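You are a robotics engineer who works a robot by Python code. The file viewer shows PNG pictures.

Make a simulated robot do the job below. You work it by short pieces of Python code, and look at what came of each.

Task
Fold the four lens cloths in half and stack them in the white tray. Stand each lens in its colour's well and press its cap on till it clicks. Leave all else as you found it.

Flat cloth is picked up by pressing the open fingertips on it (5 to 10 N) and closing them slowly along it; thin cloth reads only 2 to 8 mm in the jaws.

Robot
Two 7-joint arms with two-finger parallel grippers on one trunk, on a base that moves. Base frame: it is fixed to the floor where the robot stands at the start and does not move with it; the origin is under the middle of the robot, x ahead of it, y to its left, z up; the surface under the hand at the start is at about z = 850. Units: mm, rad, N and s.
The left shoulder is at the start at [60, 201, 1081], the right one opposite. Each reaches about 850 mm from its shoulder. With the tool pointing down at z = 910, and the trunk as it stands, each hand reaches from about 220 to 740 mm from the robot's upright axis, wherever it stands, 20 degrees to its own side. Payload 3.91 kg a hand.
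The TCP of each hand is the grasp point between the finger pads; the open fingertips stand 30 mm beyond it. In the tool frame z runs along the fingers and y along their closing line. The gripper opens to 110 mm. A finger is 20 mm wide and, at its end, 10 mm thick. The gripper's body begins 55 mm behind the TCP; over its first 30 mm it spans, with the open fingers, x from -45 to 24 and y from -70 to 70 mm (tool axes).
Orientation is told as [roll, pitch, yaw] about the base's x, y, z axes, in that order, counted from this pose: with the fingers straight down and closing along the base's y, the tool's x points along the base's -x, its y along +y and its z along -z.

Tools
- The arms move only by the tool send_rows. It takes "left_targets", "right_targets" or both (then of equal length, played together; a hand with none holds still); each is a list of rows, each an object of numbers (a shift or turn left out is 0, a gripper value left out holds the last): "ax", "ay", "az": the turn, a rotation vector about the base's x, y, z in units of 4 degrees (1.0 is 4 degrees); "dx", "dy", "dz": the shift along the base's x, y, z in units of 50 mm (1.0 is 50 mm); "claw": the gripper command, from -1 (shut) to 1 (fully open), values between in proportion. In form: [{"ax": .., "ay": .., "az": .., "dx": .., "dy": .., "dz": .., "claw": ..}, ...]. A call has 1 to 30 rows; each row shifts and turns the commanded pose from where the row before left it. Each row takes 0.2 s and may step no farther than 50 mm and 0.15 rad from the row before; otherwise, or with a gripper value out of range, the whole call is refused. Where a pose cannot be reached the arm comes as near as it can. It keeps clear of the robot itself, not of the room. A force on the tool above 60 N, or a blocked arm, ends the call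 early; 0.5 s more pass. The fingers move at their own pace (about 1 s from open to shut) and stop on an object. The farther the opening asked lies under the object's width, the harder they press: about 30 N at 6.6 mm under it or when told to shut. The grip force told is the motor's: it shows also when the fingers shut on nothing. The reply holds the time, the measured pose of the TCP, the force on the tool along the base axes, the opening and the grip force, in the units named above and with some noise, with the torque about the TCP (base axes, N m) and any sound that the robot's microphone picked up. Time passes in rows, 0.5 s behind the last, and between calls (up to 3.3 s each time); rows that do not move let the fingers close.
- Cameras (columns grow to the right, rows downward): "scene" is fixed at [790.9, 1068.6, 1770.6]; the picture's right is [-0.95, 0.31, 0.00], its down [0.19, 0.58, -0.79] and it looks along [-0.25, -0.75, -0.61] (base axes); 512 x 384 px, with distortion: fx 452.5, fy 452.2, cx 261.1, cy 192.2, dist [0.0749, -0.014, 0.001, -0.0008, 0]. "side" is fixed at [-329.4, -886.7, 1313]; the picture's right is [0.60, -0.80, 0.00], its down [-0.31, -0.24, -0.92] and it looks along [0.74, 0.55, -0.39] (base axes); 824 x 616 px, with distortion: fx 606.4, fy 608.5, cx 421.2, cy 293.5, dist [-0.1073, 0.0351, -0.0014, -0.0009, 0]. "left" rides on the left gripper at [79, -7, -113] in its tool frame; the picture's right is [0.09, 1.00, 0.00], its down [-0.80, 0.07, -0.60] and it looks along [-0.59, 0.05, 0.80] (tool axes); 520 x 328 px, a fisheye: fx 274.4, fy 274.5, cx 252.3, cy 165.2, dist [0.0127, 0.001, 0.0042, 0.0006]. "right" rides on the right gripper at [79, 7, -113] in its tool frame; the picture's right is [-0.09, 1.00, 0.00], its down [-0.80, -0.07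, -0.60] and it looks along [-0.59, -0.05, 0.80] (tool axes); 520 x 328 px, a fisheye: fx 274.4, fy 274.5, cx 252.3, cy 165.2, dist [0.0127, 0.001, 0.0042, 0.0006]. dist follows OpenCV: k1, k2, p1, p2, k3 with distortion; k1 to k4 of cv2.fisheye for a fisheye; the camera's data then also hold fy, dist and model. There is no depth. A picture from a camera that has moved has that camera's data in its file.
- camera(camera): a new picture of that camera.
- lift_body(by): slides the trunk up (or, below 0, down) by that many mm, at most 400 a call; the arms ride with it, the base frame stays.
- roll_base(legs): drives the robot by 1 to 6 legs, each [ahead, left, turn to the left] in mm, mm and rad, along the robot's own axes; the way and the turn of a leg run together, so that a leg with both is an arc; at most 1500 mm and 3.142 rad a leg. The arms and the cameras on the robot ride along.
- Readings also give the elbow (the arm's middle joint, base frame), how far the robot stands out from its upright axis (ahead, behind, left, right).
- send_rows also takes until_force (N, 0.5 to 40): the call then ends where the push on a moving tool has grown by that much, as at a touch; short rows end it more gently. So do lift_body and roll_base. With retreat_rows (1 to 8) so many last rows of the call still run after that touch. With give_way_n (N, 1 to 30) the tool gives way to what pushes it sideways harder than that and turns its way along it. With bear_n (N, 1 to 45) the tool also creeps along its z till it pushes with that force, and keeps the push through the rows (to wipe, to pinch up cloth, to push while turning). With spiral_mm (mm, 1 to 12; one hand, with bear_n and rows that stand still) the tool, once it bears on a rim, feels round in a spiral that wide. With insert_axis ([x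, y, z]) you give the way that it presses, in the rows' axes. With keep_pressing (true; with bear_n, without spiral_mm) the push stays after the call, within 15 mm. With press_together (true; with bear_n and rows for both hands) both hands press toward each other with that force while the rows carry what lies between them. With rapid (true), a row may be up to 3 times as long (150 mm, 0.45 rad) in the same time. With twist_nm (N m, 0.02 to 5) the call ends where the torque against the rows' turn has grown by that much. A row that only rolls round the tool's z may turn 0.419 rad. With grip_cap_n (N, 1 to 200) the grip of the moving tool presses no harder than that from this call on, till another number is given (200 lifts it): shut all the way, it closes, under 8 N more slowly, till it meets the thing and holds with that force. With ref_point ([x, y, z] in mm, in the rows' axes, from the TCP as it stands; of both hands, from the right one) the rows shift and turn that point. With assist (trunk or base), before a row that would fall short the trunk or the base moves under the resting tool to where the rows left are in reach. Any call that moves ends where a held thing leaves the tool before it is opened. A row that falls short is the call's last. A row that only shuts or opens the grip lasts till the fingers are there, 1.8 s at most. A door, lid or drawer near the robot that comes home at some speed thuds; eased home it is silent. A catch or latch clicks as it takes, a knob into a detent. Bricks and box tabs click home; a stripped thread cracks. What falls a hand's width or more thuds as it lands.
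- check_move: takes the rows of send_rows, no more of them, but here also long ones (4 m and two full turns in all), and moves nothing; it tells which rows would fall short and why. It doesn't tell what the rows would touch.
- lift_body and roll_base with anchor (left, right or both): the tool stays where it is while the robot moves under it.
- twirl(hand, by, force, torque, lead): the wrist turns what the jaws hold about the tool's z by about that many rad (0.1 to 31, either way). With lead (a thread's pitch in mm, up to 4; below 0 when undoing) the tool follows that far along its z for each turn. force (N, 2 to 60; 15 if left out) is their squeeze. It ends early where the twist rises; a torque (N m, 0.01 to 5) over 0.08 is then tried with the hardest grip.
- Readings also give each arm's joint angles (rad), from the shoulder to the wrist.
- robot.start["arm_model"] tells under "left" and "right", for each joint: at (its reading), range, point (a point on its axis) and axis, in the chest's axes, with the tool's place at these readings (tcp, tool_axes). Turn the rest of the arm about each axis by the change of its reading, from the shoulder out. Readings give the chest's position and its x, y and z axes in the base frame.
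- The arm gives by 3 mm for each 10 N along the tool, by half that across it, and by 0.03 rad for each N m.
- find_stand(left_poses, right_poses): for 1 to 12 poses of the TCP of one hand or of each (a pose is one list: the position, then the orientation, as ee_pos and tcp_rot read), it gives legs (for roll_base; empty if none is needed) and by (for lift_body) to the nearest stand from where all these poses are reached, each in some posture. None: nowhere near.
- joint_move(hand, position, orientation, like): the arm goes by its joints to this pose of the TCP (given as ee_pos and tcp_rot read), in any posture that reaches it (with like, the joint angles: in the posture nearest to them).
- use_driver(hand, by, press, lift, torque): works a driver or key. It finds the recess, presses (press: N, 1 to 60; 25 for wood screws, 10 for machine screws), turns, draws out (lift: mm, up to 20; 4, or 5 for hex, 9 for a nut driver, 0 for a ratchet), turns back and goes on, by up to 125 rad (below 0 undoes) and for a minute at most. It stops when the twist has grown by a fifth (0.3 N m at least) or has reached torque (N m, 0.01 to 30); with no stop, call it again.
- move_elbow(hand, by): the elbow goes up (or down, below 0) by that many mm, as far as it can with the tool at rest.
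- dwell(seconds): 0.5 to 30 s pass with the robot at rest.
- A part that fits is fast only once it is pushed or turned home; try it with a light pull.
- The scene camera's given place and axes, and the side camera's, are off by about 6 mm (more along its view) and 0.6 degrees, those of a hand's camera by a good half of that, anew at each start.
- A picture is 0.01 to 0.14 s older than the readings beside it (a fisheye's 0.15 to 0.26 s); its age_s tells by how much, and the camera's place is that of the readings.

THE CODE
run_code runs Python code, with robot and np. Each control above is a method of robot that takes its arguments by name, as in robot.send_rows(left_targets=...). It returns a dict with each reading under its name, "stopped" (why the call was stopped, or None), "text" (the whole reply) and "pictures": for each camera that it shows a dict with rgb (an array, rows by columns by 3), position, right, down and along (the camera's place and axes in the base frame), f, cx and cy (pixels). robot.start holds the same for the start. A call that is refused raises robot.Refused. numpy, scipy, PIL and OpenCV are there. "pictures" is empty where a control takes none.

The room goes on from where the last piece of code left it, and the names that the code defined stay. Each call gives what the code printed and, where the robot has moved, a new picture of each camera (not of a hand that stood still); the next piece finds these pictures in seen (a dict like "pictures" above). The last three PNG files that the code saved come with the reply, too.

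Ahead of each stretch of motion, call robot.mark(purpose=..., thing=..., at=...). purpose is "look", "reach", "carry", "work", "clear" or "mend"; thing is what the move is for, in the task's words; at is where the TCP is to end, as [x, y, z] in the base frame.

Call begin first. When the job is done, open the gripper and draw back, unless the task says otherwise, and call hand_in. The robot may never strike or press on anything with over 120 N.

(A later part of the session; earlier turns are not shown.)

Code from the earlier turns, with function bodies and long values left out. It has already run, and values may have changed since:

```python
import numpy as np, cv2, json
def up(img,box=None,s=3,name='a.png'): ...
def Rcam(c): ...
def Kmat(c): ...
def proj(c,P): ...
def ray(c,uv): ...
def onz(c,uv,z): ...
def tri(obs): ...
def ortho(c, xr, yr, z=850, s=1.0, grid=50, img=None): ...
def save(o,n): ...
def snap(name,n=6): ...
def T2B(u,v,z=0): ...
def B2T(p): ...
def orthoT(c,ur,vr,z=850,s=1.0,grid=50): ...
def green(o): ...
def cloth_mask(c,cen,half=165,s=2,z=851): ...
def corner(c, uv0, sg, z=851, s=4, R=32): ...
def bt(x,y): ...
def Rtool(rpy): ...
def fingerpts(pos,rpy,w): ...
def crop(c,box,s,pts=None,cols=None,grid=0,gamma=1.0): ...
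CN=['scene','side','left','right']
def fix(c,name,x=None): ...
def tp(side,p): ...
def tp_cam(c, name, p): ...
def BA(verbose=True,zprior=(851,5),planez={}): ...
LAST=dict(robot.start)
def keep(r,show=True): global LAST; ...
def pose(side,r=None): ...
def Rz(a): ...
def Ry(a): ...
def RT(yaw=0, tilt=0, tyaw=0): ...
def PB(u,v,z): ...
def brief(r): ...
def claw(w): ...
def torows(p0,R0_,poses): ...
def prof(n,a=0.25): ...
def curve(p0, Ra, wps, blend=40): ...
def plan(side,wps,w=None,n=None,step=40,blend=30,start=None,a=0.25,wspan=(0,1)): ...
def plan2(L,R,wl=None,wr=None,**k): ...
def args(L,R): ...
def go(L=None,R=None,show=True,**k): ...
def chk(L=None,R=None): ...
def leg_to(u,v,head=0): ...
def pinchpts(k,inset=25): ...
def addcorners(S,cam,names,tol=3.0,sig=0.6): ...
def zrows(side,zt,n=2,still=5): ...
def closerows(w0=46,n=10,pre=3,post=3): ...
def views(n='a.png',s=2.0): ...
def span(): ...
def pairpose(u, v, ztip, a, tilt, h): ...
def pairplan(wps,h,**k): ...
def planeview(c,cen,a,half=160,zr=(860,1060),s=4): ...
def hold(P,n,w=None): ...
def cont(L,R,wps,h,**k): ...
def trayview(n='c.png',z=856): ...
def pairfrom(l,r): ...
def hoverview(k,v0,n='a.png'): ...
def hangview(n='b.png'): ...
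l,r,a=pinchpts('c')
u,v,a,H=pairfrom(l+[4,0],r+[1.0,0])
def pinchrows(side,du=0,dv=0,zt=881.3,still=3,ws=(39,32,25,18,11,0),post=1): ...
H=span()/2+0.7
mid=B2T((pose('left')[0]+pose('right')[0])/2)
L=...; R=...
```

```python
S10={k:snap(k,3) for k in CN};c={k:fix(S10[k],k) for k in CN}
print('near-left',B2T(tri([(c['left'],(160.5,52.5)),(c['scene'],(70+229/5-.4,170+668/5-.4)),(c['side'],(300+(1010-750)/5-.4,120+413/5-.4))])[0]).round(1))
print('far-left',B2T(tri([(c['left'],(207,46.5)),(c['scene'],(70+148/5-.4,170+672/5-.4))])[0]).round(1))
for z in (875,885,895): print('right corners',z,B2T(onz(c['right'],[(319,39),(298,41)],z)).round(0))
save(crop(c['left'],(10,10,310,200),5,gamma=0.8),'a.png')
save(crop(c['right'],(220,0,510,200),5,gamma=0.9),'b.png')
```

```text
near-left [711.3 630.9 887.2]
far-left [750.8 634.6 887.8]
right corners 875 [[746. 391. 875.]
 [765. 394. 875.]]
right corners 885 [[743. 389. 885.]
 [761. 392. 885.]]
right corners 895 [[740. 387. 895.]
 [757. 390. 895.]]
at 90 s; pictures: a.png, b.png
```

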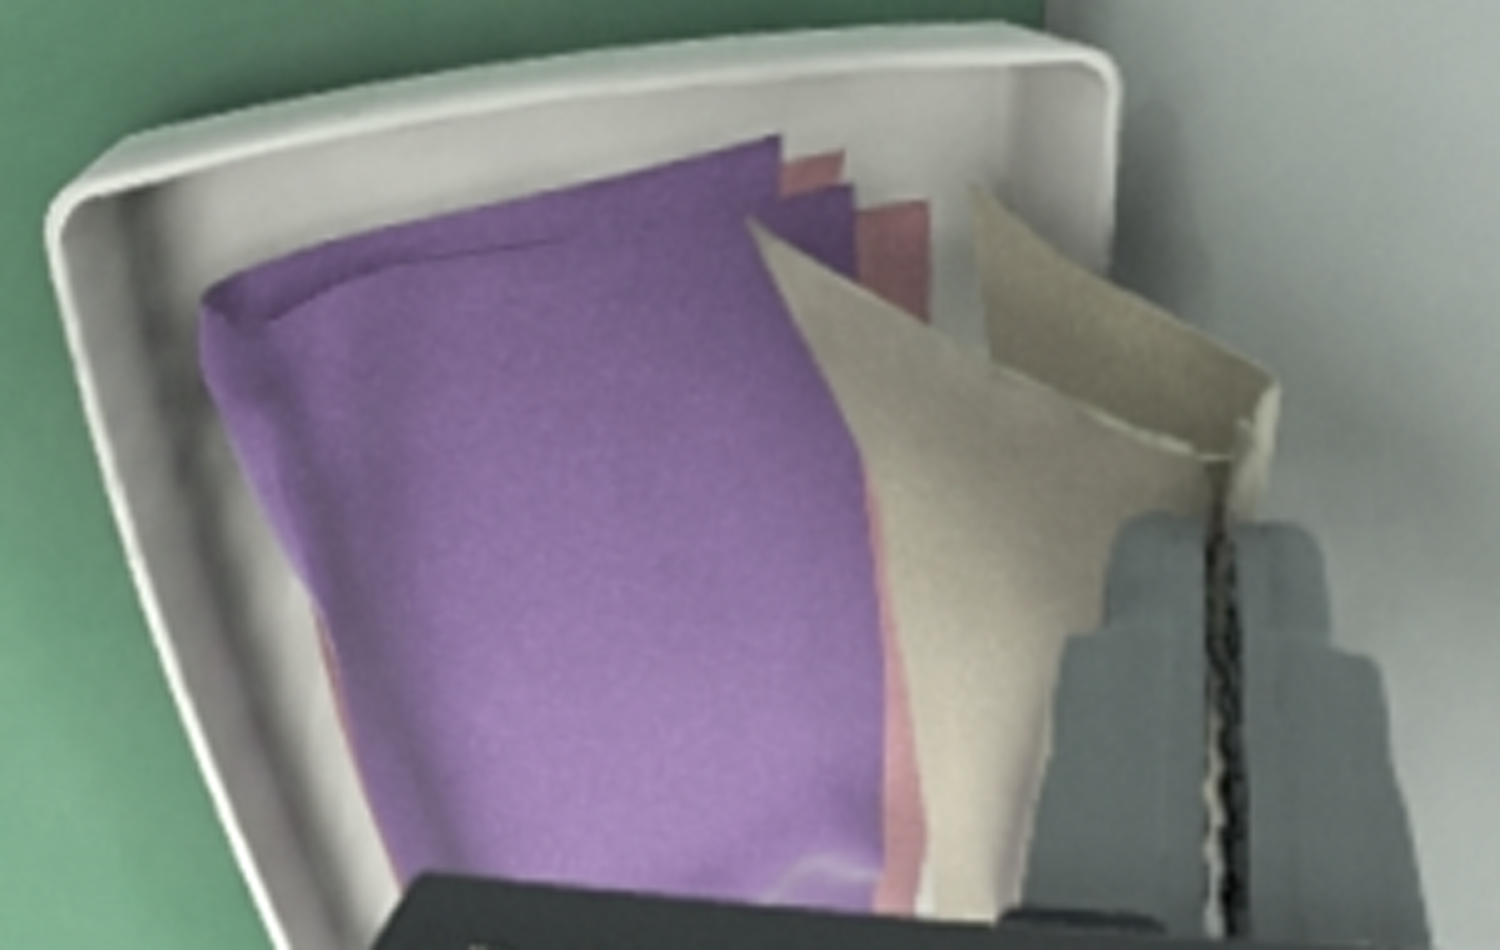

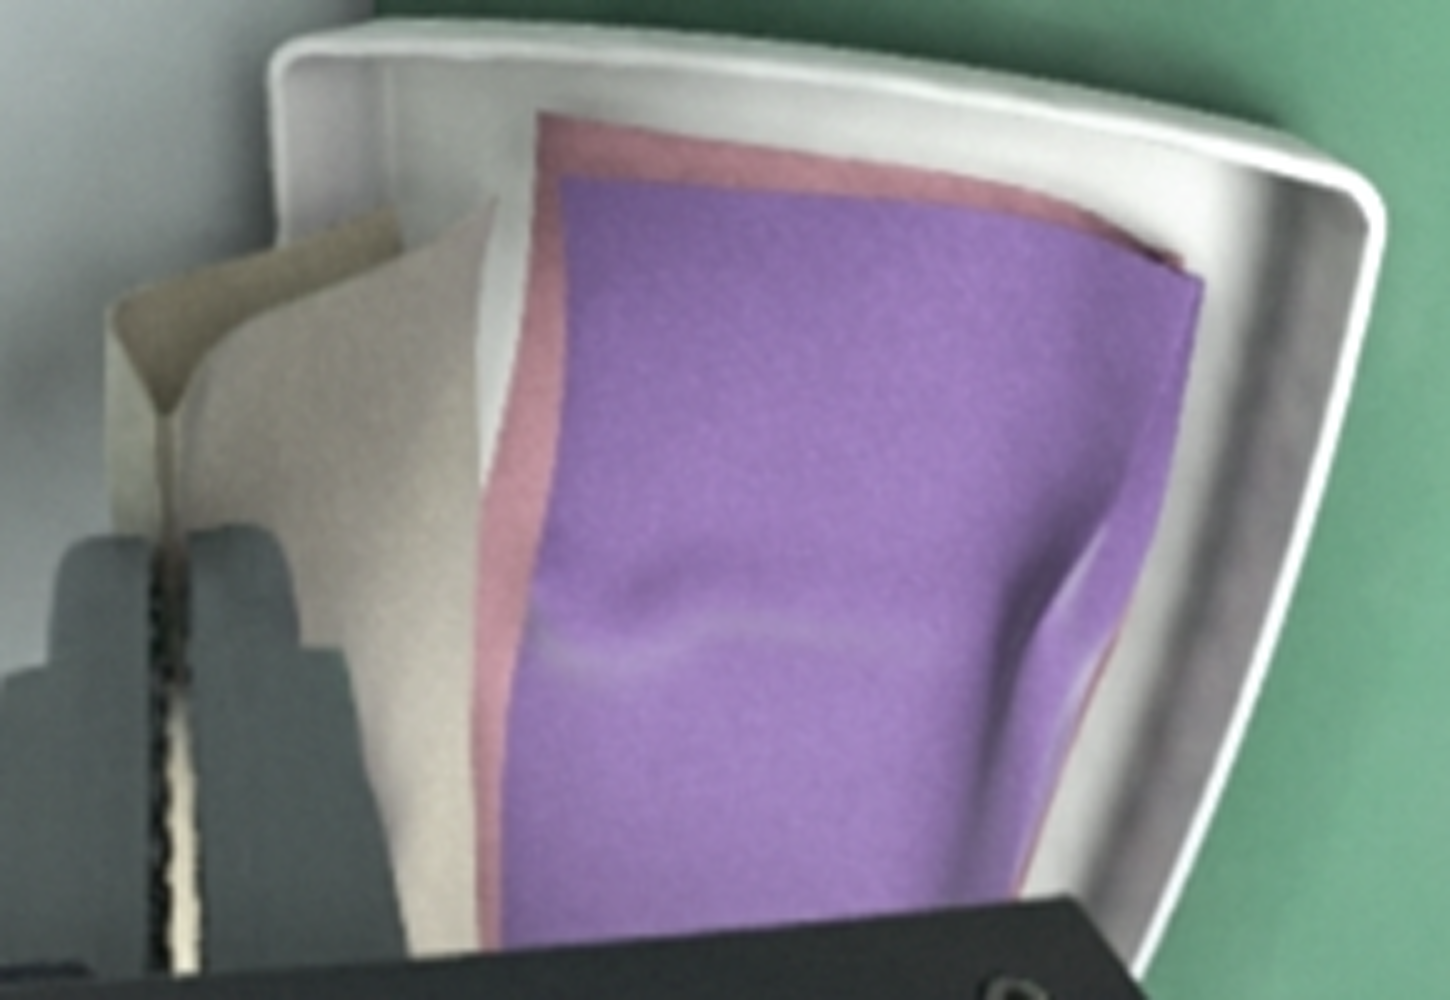

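```python
H=span()/2-1.2
L,R=pairplan([(748,509,980,1.2,34),(757,509,972,0.8,42)],H,n=6,blend=5)
chk(L,R)
res=go(L,R)
S10={k:snap(k,3) for k in CN};c={k:fix(S10[k],k) for k in CN}
views()
save(np.hstack([crop(S10['scene'],(70,170,220,340),5),crop(S10['side'],(300,120,450,290),5)]),'b.png')
```

```text
every row is in reach
t 92.2 stopped: None
 left  uvz [734.9 602.3 995. ] rpyT [ 42.4  -0.1 -88.9] F [ 0.5 -1.3  0.5] M [0.04 0.11 0.04] w 2.2 g 14.2
 right uvz [738.1 411.3 994.4] rpyT [-41.8  -0.4  90.8] F [-1.3  0.6  1.1] M [ 0.02 -0.01  0.02] w 2.4 g 7.7
 base [ 51.  402.5] -0.35 chest z 1080.8
 > left joints allow a turn about the tool's z of: [2.443, -5.411]
 > right joints allow a turn about the tool's z of: [4.712, -2.618]
at 93 s; pictures: scene, right, left, side, a.png, b.png
```

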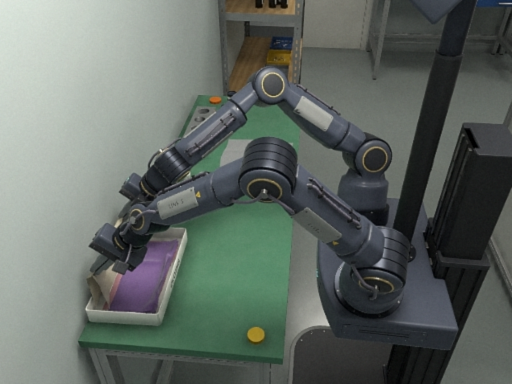

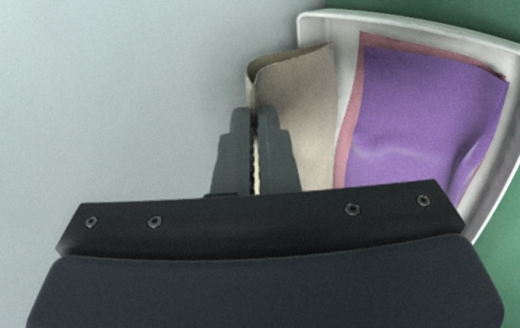

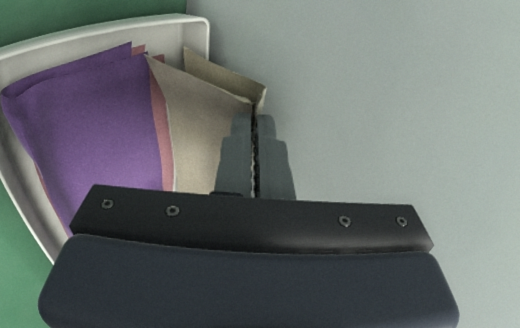

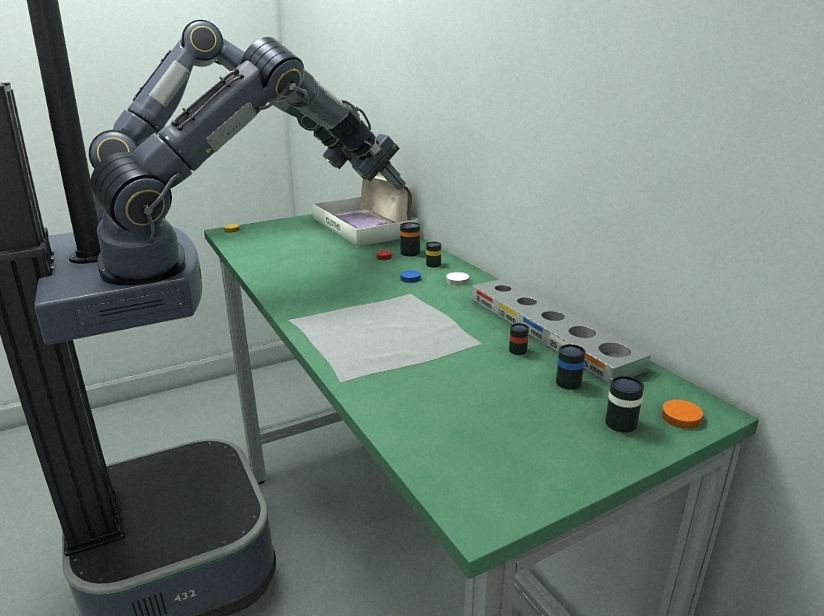

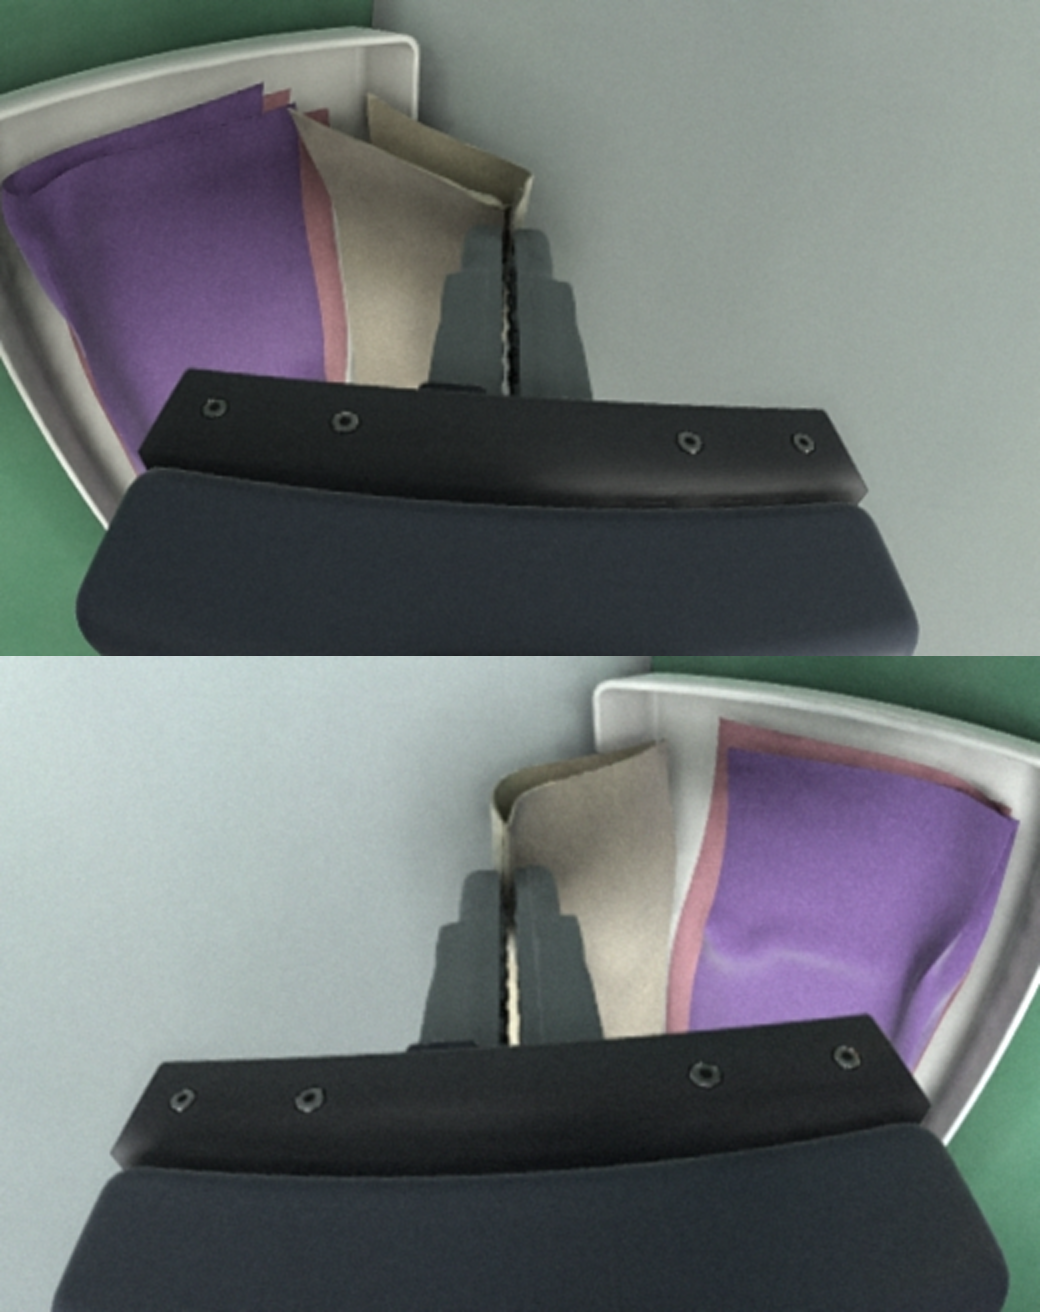

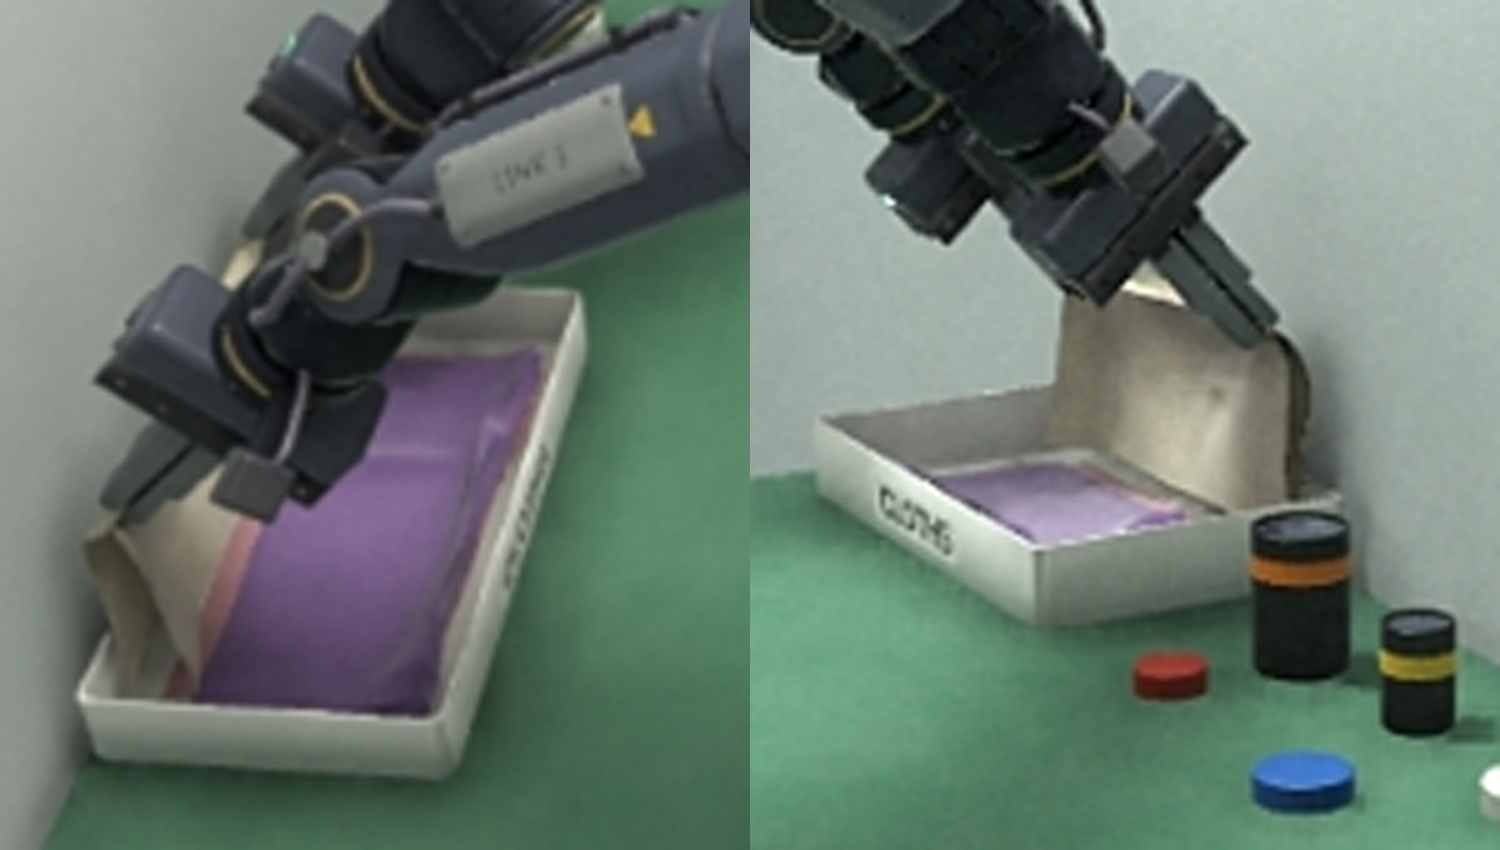

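```python
H=span()/2
L,R=pairplan([(749,509,961,1.0,41),(720,509,943,1.2,36),(680,509,913,1.4,27),(648,509,887,1.4,18),(638,509,877,1.4,13)],H,n=18,blend=8)
res=go(L,R)
views()
```

```text
t 96.5 stopped: None
 left  uvz [629.  604.3 905.9] rpyT [ 13.    0.2 -88.8] F [ 0.6 -0.6  0.5] M [0.   0.07 0.01] w 2.2 g 13.9
 right uvz [633.2 414.4 906.8] rpyT [-13.1   0.2  91.3] F [-2.  -0.4  0.3] M [ 0.13 -0.26  0.04] w 2.4 g 7.6
 base [ 51.  402.5] -0.35 chest z 1080.6
 > left joints allow a turn about the tool's z of: [2.094, -5.236]
 > right joints allow a turn about the tool's z of: [4.712, -2.443]
at 97 s; pictures: scene, right, left, side, a.png
```

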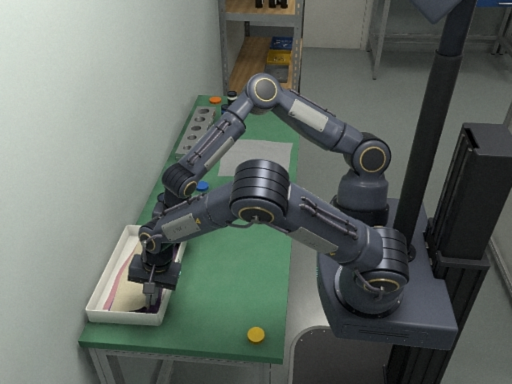

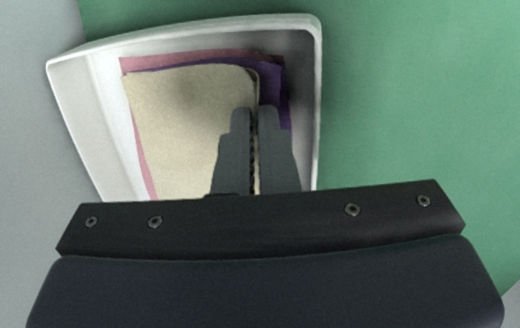

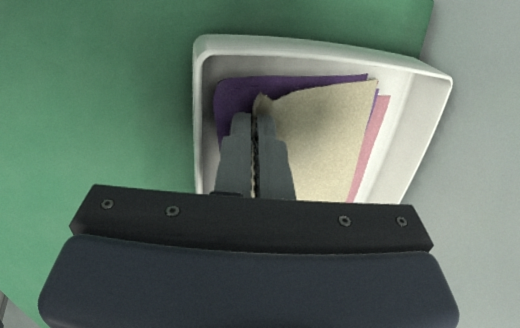

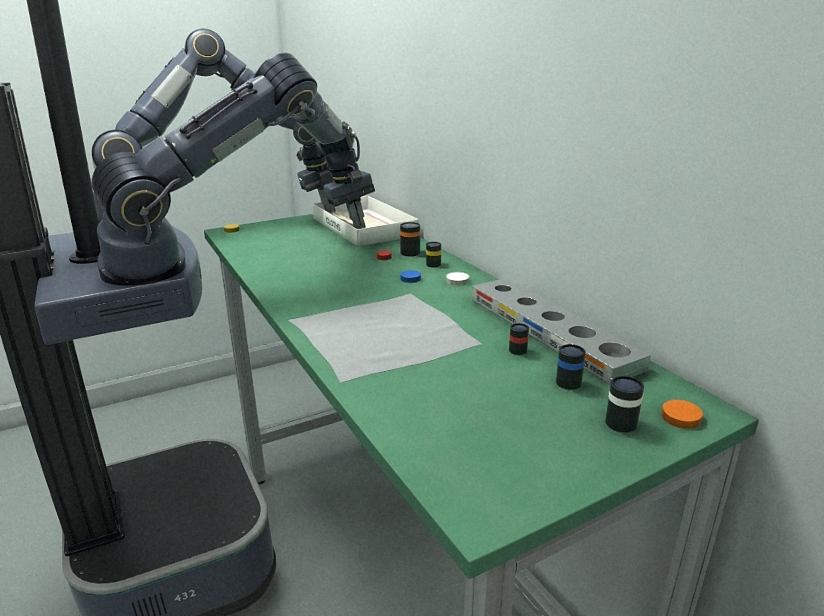

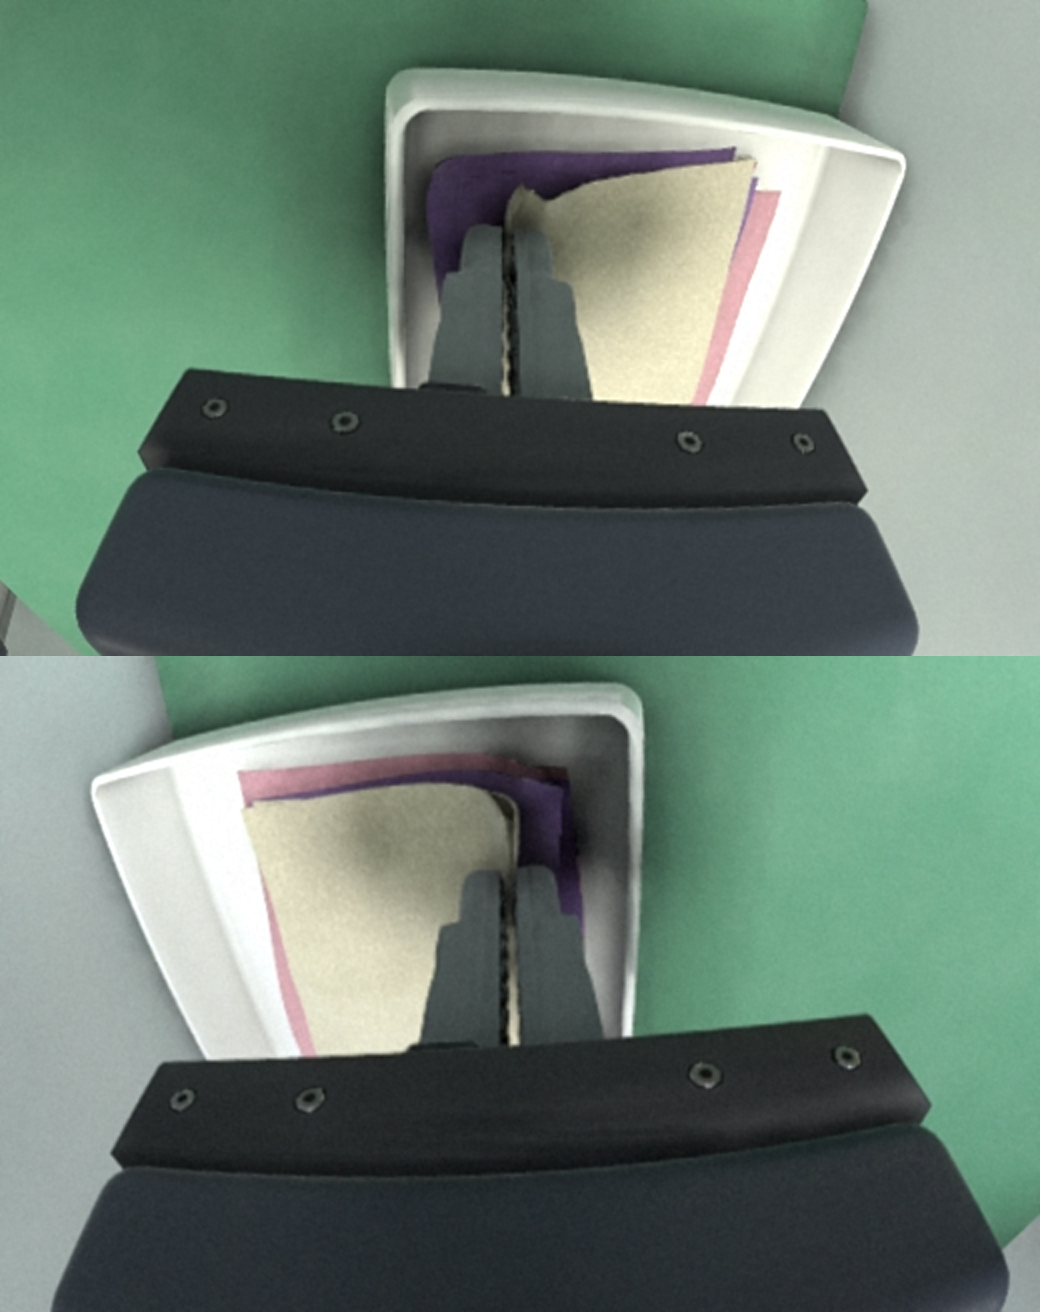

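```python
robot.mark(purpose='clear',thing='cream lens cloth',at=pairpose(590,490,960,1.0,2,H)[1][0].tolist())
L=hold([[*pose('left'),12]],2);R=hold([[*pose('right'),12]],2)
L,R=cont(L,R,[(629,509,886,1.4,12),(622,509,910,1.4,9),(595,500,965,1.0,2)],H,n=9,blend=6)
res=go(L,R)
views();trayview(z=862)
```

```text
t 100.5 stopped: None
 left  uvz [592.3 595.6 995.6] rpyT [  1.8  -0.1 -88.7] F [ 0.5 -0.2  0.3] M [0.02 0.08 0.  ] w 12.2 g 0.0
 right uvz [595.9 403.5 995. ] rpyT [-2.1  0.3 91. ] F [-2.  -1.   0.3] M [ 0.14 -0.28  0.01] w 11.6 g 0.1
 base [ 51.  402.5] -0.35 chest z 1081.1
 > left joints allow a turn about the tool's z of: [2.094, -5.236]
 > right joints allow a turn about the tool's z of: [4.712, -2.443]
at 101 s; pictures: scene, right, left, side, a.png, c.png
```

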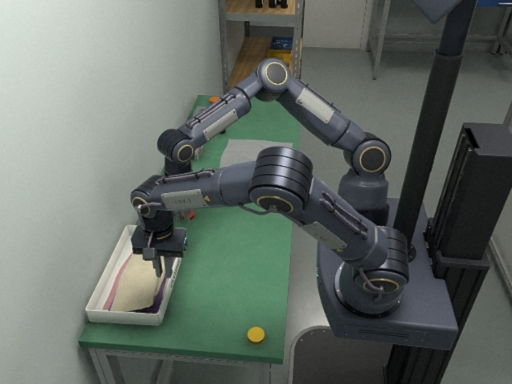

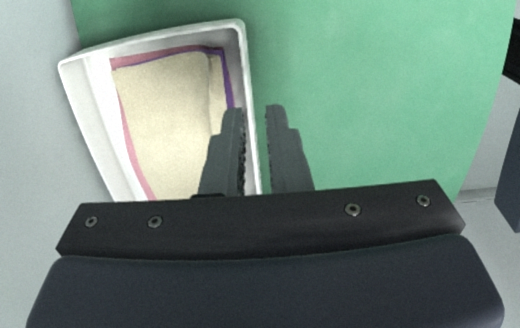

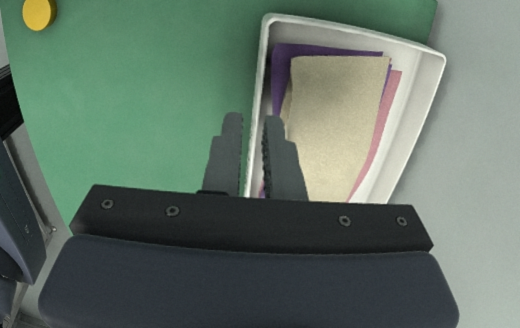

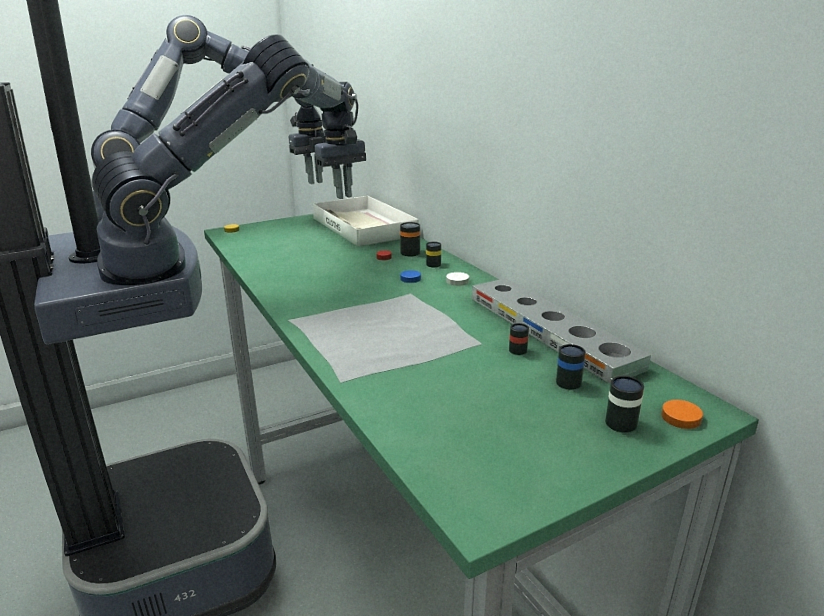

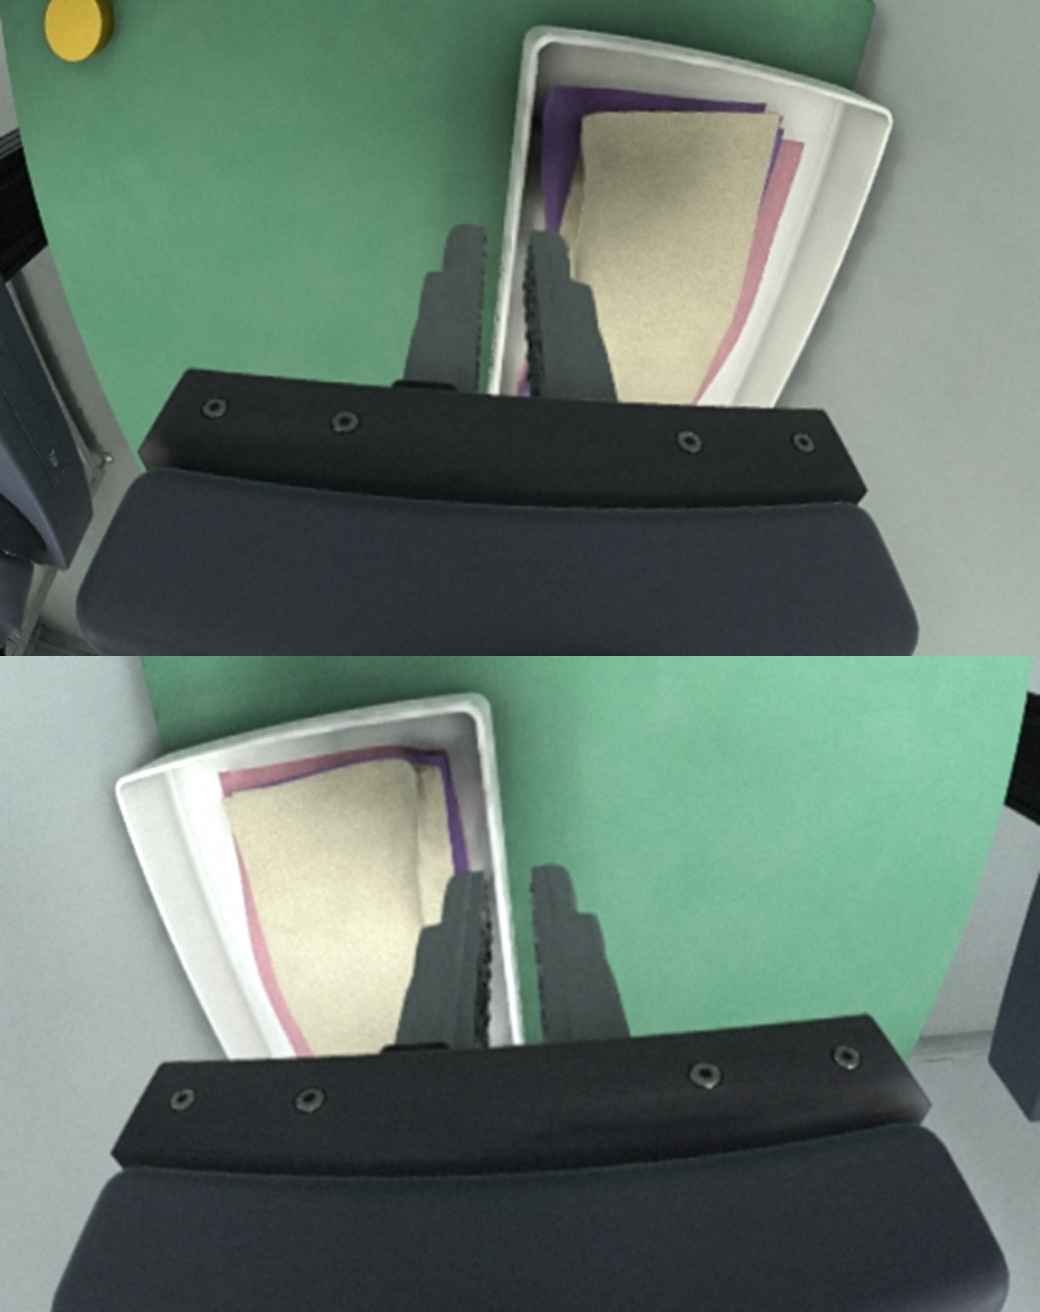

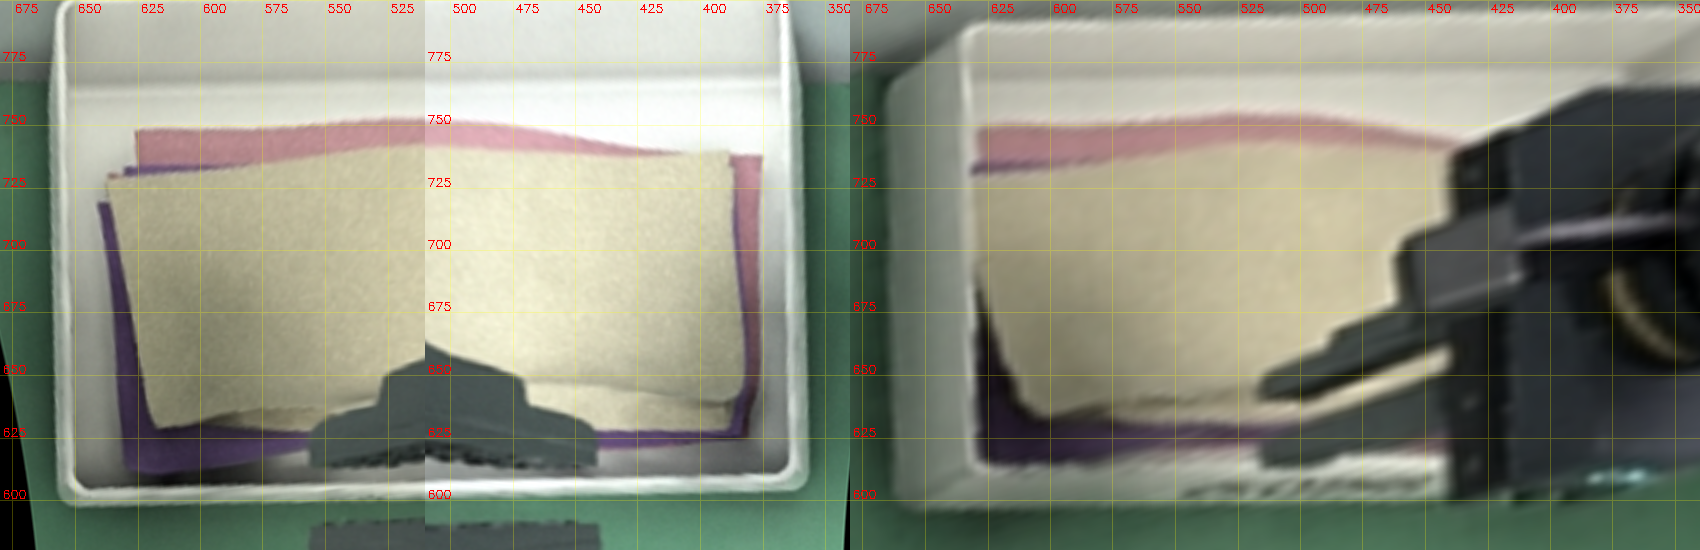

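```python
S11={k:snap(k,6) for k in CN};c={k:fix(S11[k],k) for k in CN}
save(np.hstack([crop(c['left'],(250,10,450,210),4,gamma=0.8,grid=10),crop(c['right'],(50,10,250,210),4,grid=10)]),'a.png')
save(crop(c['side'],(305,190,425,250),12,grid=10),'b.png')
save(crop(c['scene'],(80,250,190,330),12,grid=10,gamma=0.8),'c.png')
```

```text
at 101 s; pictures: a.png, b.png, c.png
```

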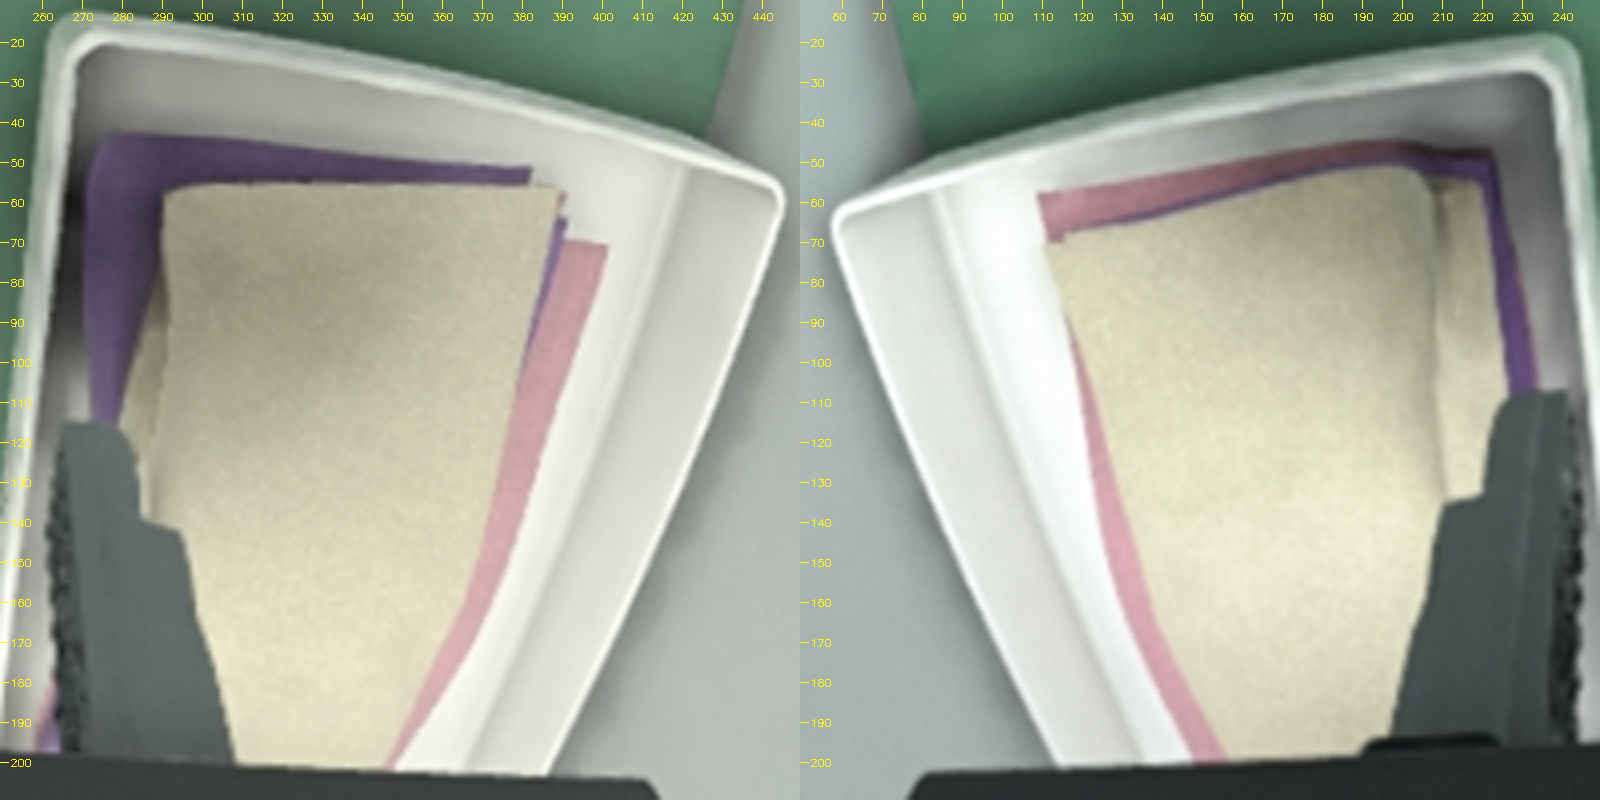

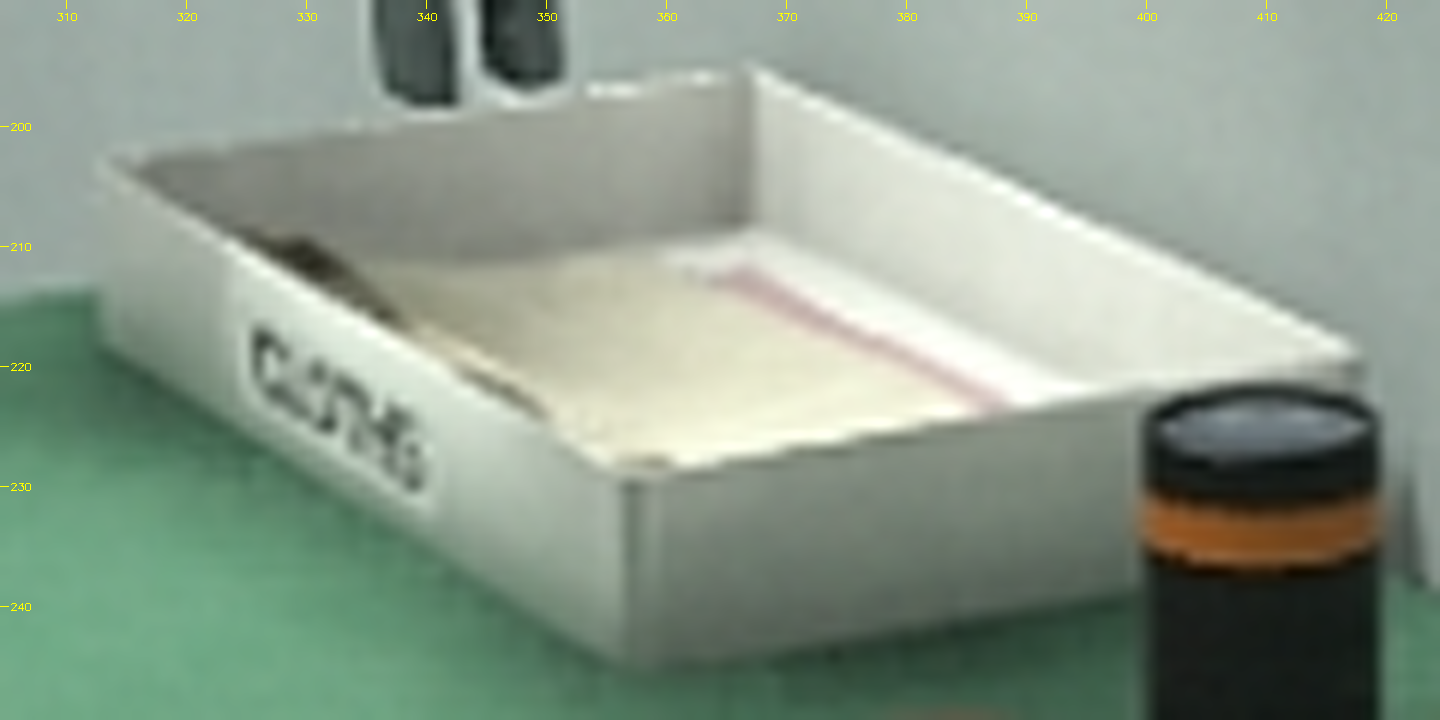

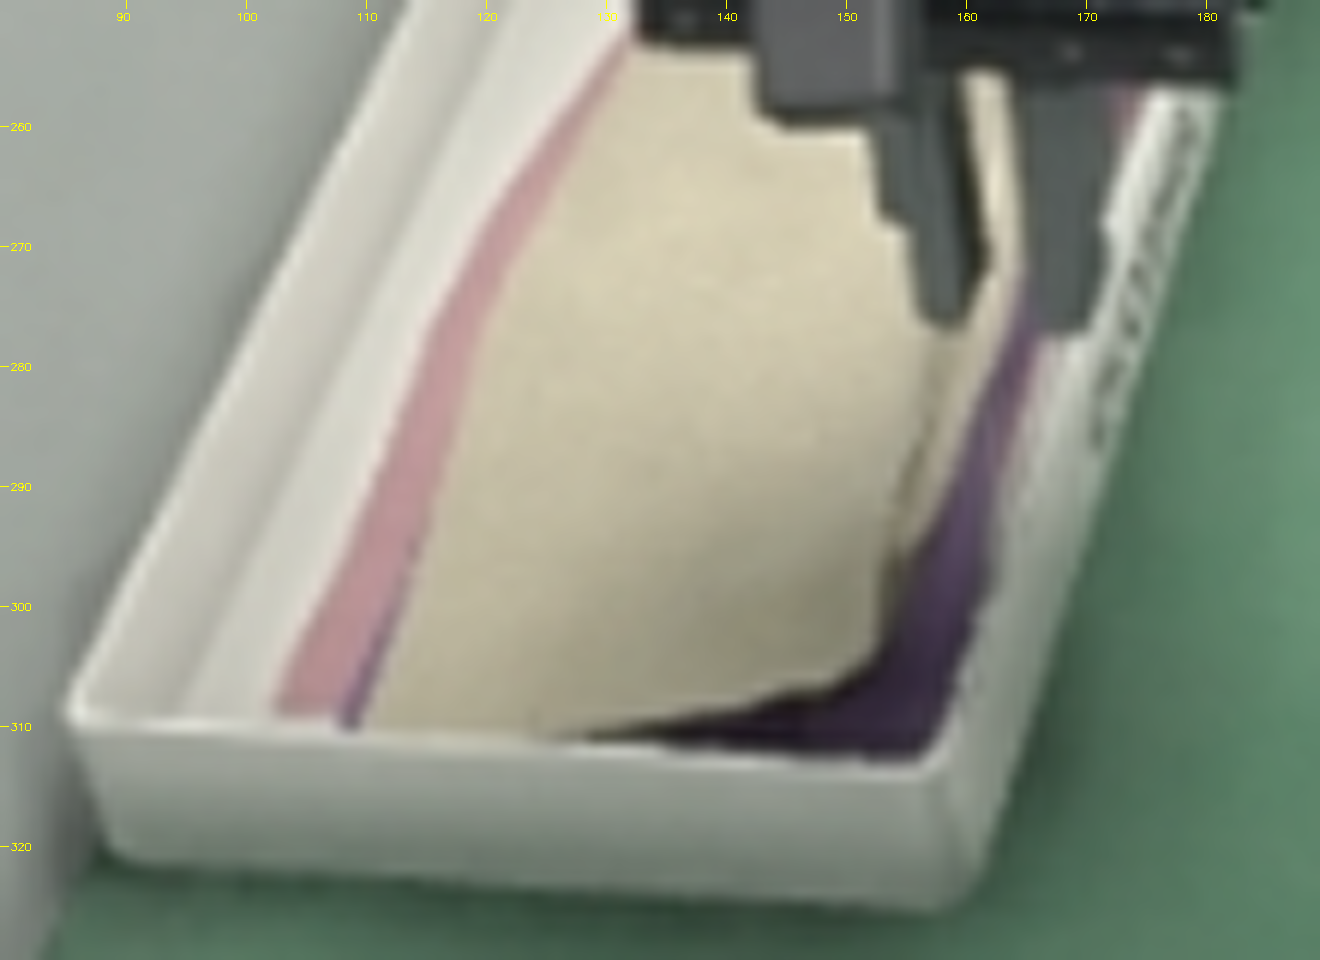

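```python
p,e=tri([(c['left'],(291,58)),(c['side'],(329.5,209.3)),(c['scene'],(152,304.5))]);print(B2T(p).round(1),e)
p,e=tri([(c['left'],(291,58)),(c['side'],(329.5,209.3))]);print(B2T(p).round(1),e)
p,e=tri([(c['left'],(388,57)),(c['side'],(359,210.8))]);print('hem corner',B2T(p).round(1),e)
p,e=tri([(c['left'],(273,46)),(c['side'],(324,208.7))]);print('purple fold corner?',B2T(p).round(1),e)
# ridge line heights along v, from the side camera's silhouette at u=640
for uv in [(333,211.5),(337,215.5),(343,219),(350,223.5)]:
    o=B2T(c['side']['position']);r=B2T(ray(c['side'],uv)[0]);t=(642-o[0])/r[0];print(uv,(o+t*r).round(0))
```

```text
[630.3 617.8 877.5] [5.3, 7.2, 2.8]
[631.9 619.1 877.3] [6.1, 6.1]
hem corner [732.7 635.4 855.8] [1.9, 1.9]
purple fold corner? [616.5 627.4 879.2] [8.2, 8.2]
(333, 211.5) [642. 603. 875.]
(337, 215.5) [642. 574. 871.]
(343, 219) [642. 531. 871.]
(350, 223.5) [642. 483. 871.]
at 101 s; pictures: none, as the robot has not moved
```

```python
brief(LAST)
l,r,a=pinchpts('g');print(l,r,a)
u,v,a,H=pairfrom(l+[3.5,-6],r+[1.0,0])
robot.mark(purpose='reach',thing='grey lens cloth',at=pairpose(u,v,851,a,0,H)[1][0].tolist())
res=keep(robot.roll_base(legs=[leg_to(48,110)]))
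S12={k:snap(k,4) for k in ('left','right','scene')}
L,R=pairplan([(500,60,955,0,0),(u+3,v+10,915,a,0),(u,v,885,a,0),(u,v,857,a,0)],H,wl=46,wr=46,step=34)
chk(L,R)
```

```text
t 100.5 stopped: None
 left  uvz [592.3 595.6 995.6] rpyT [  1.8  -0.1 -88.7] F [ 0.5 -0.2  0.3] M [0.02 0.08 0.  ] w 12.2 g 0.0
 right uvz [595.9 403.5 995. ] rpyT [-2.1  0.3 91. ] F [-2.  -1.   0.3] M [ 0.14 -0.28  0.01] w 11.6 g 0.1
 base [ 51.  402.5] -0.35 chest z 1081.1
 > left joints allow a turn about the tool's z of: [2.094, -5.236]
 > right joints allow a turn about the tool's z of: [4.712, -2.443]
[452.55220718  10.7627024 ] [ 453.11249737 -187.70619377] 0.16174916486257834
t 102.6 stopped: None
 left  uvz [587.5 312.4 995.4] rpyT [  1.8  -0.1 -88.2] F [ 0.5 -0.2  0.6] M [0.03 0.07 0.01] w 12.2 g 0.0
 right uvz [593.1 120.1 994.6] rpyT [-2.   0.  91.5] F [-1.8 -0.9  0.4] M [ 0.13 -0.25  0.02] w 11.6 g 0.0
 base [ 46.5 117.8] 0.05 chest z 1081.1
every row is in reach
at 103 s; pictures: scene, right, left, side
```

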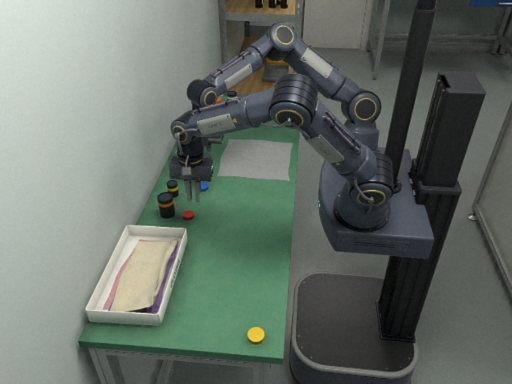

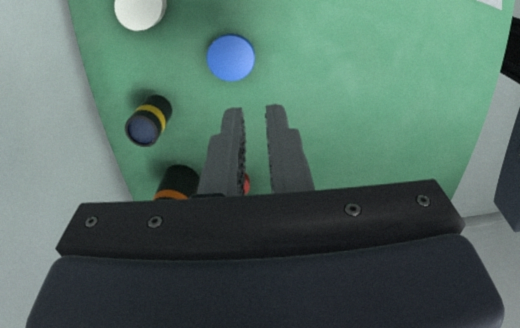

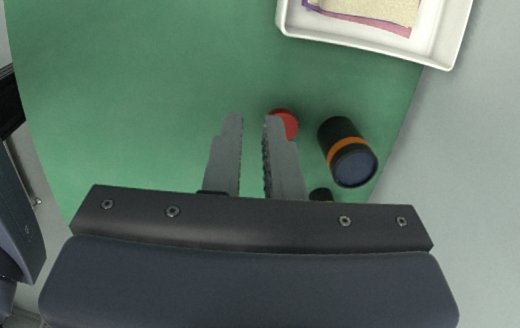

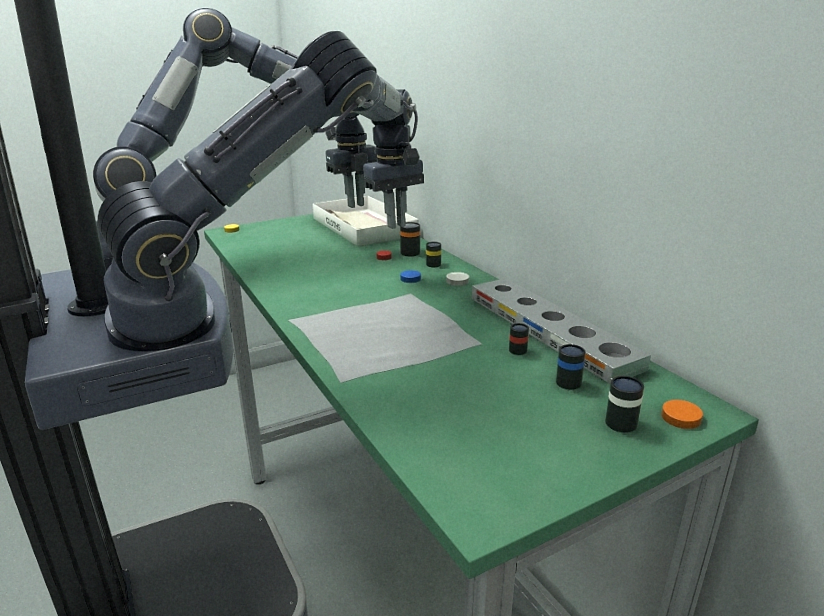

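```python
L,R=pairplan([(500,60,955,0,0),(u+3,v+10,915,a,0),(u,v,885,a,0),(u,v,857,a,0)],H,wl=43,wr=43,step=34)
res=go(L,R)
S13,o=hoverview('g',-89)
```

```text
t 106.7 stopped: None
 left  uvz [456.8   4.2 887. ] rpyT [ -0.1   0.1 -90.6] F [ 0.8 -0.2  0.6] M [0.02 0.1  0.  ] w 43.2 g 0.0
 right uvz [ 454.2 -187.5  886.8] rpyT [-0.1 -0.1 89.6] F [-2.1 -1.   0.3] M [ 0.14 -0.29  0.02] w 43.5 g 0.1
 base [ 46.5 117.9] 0.05 chest z 1081.0
 > left joints allow a turn about the tool's z of: [2.793, -4.538]
 > right joints allow a turn about the tool's z of: [5.76, -2.094]
FL [578.4  36.4] [579.   35.3 850.5]
NL [328.2  37.9] [326.   36.2 850.6]
FR [ 577.7 -211.9] [ 579.  -213.8  850.5]
NR [ 328.2 -209.4] [ 327.4 -211.6  850.5]
at 107 s; pictures: scene, right, left, side, a.png
```

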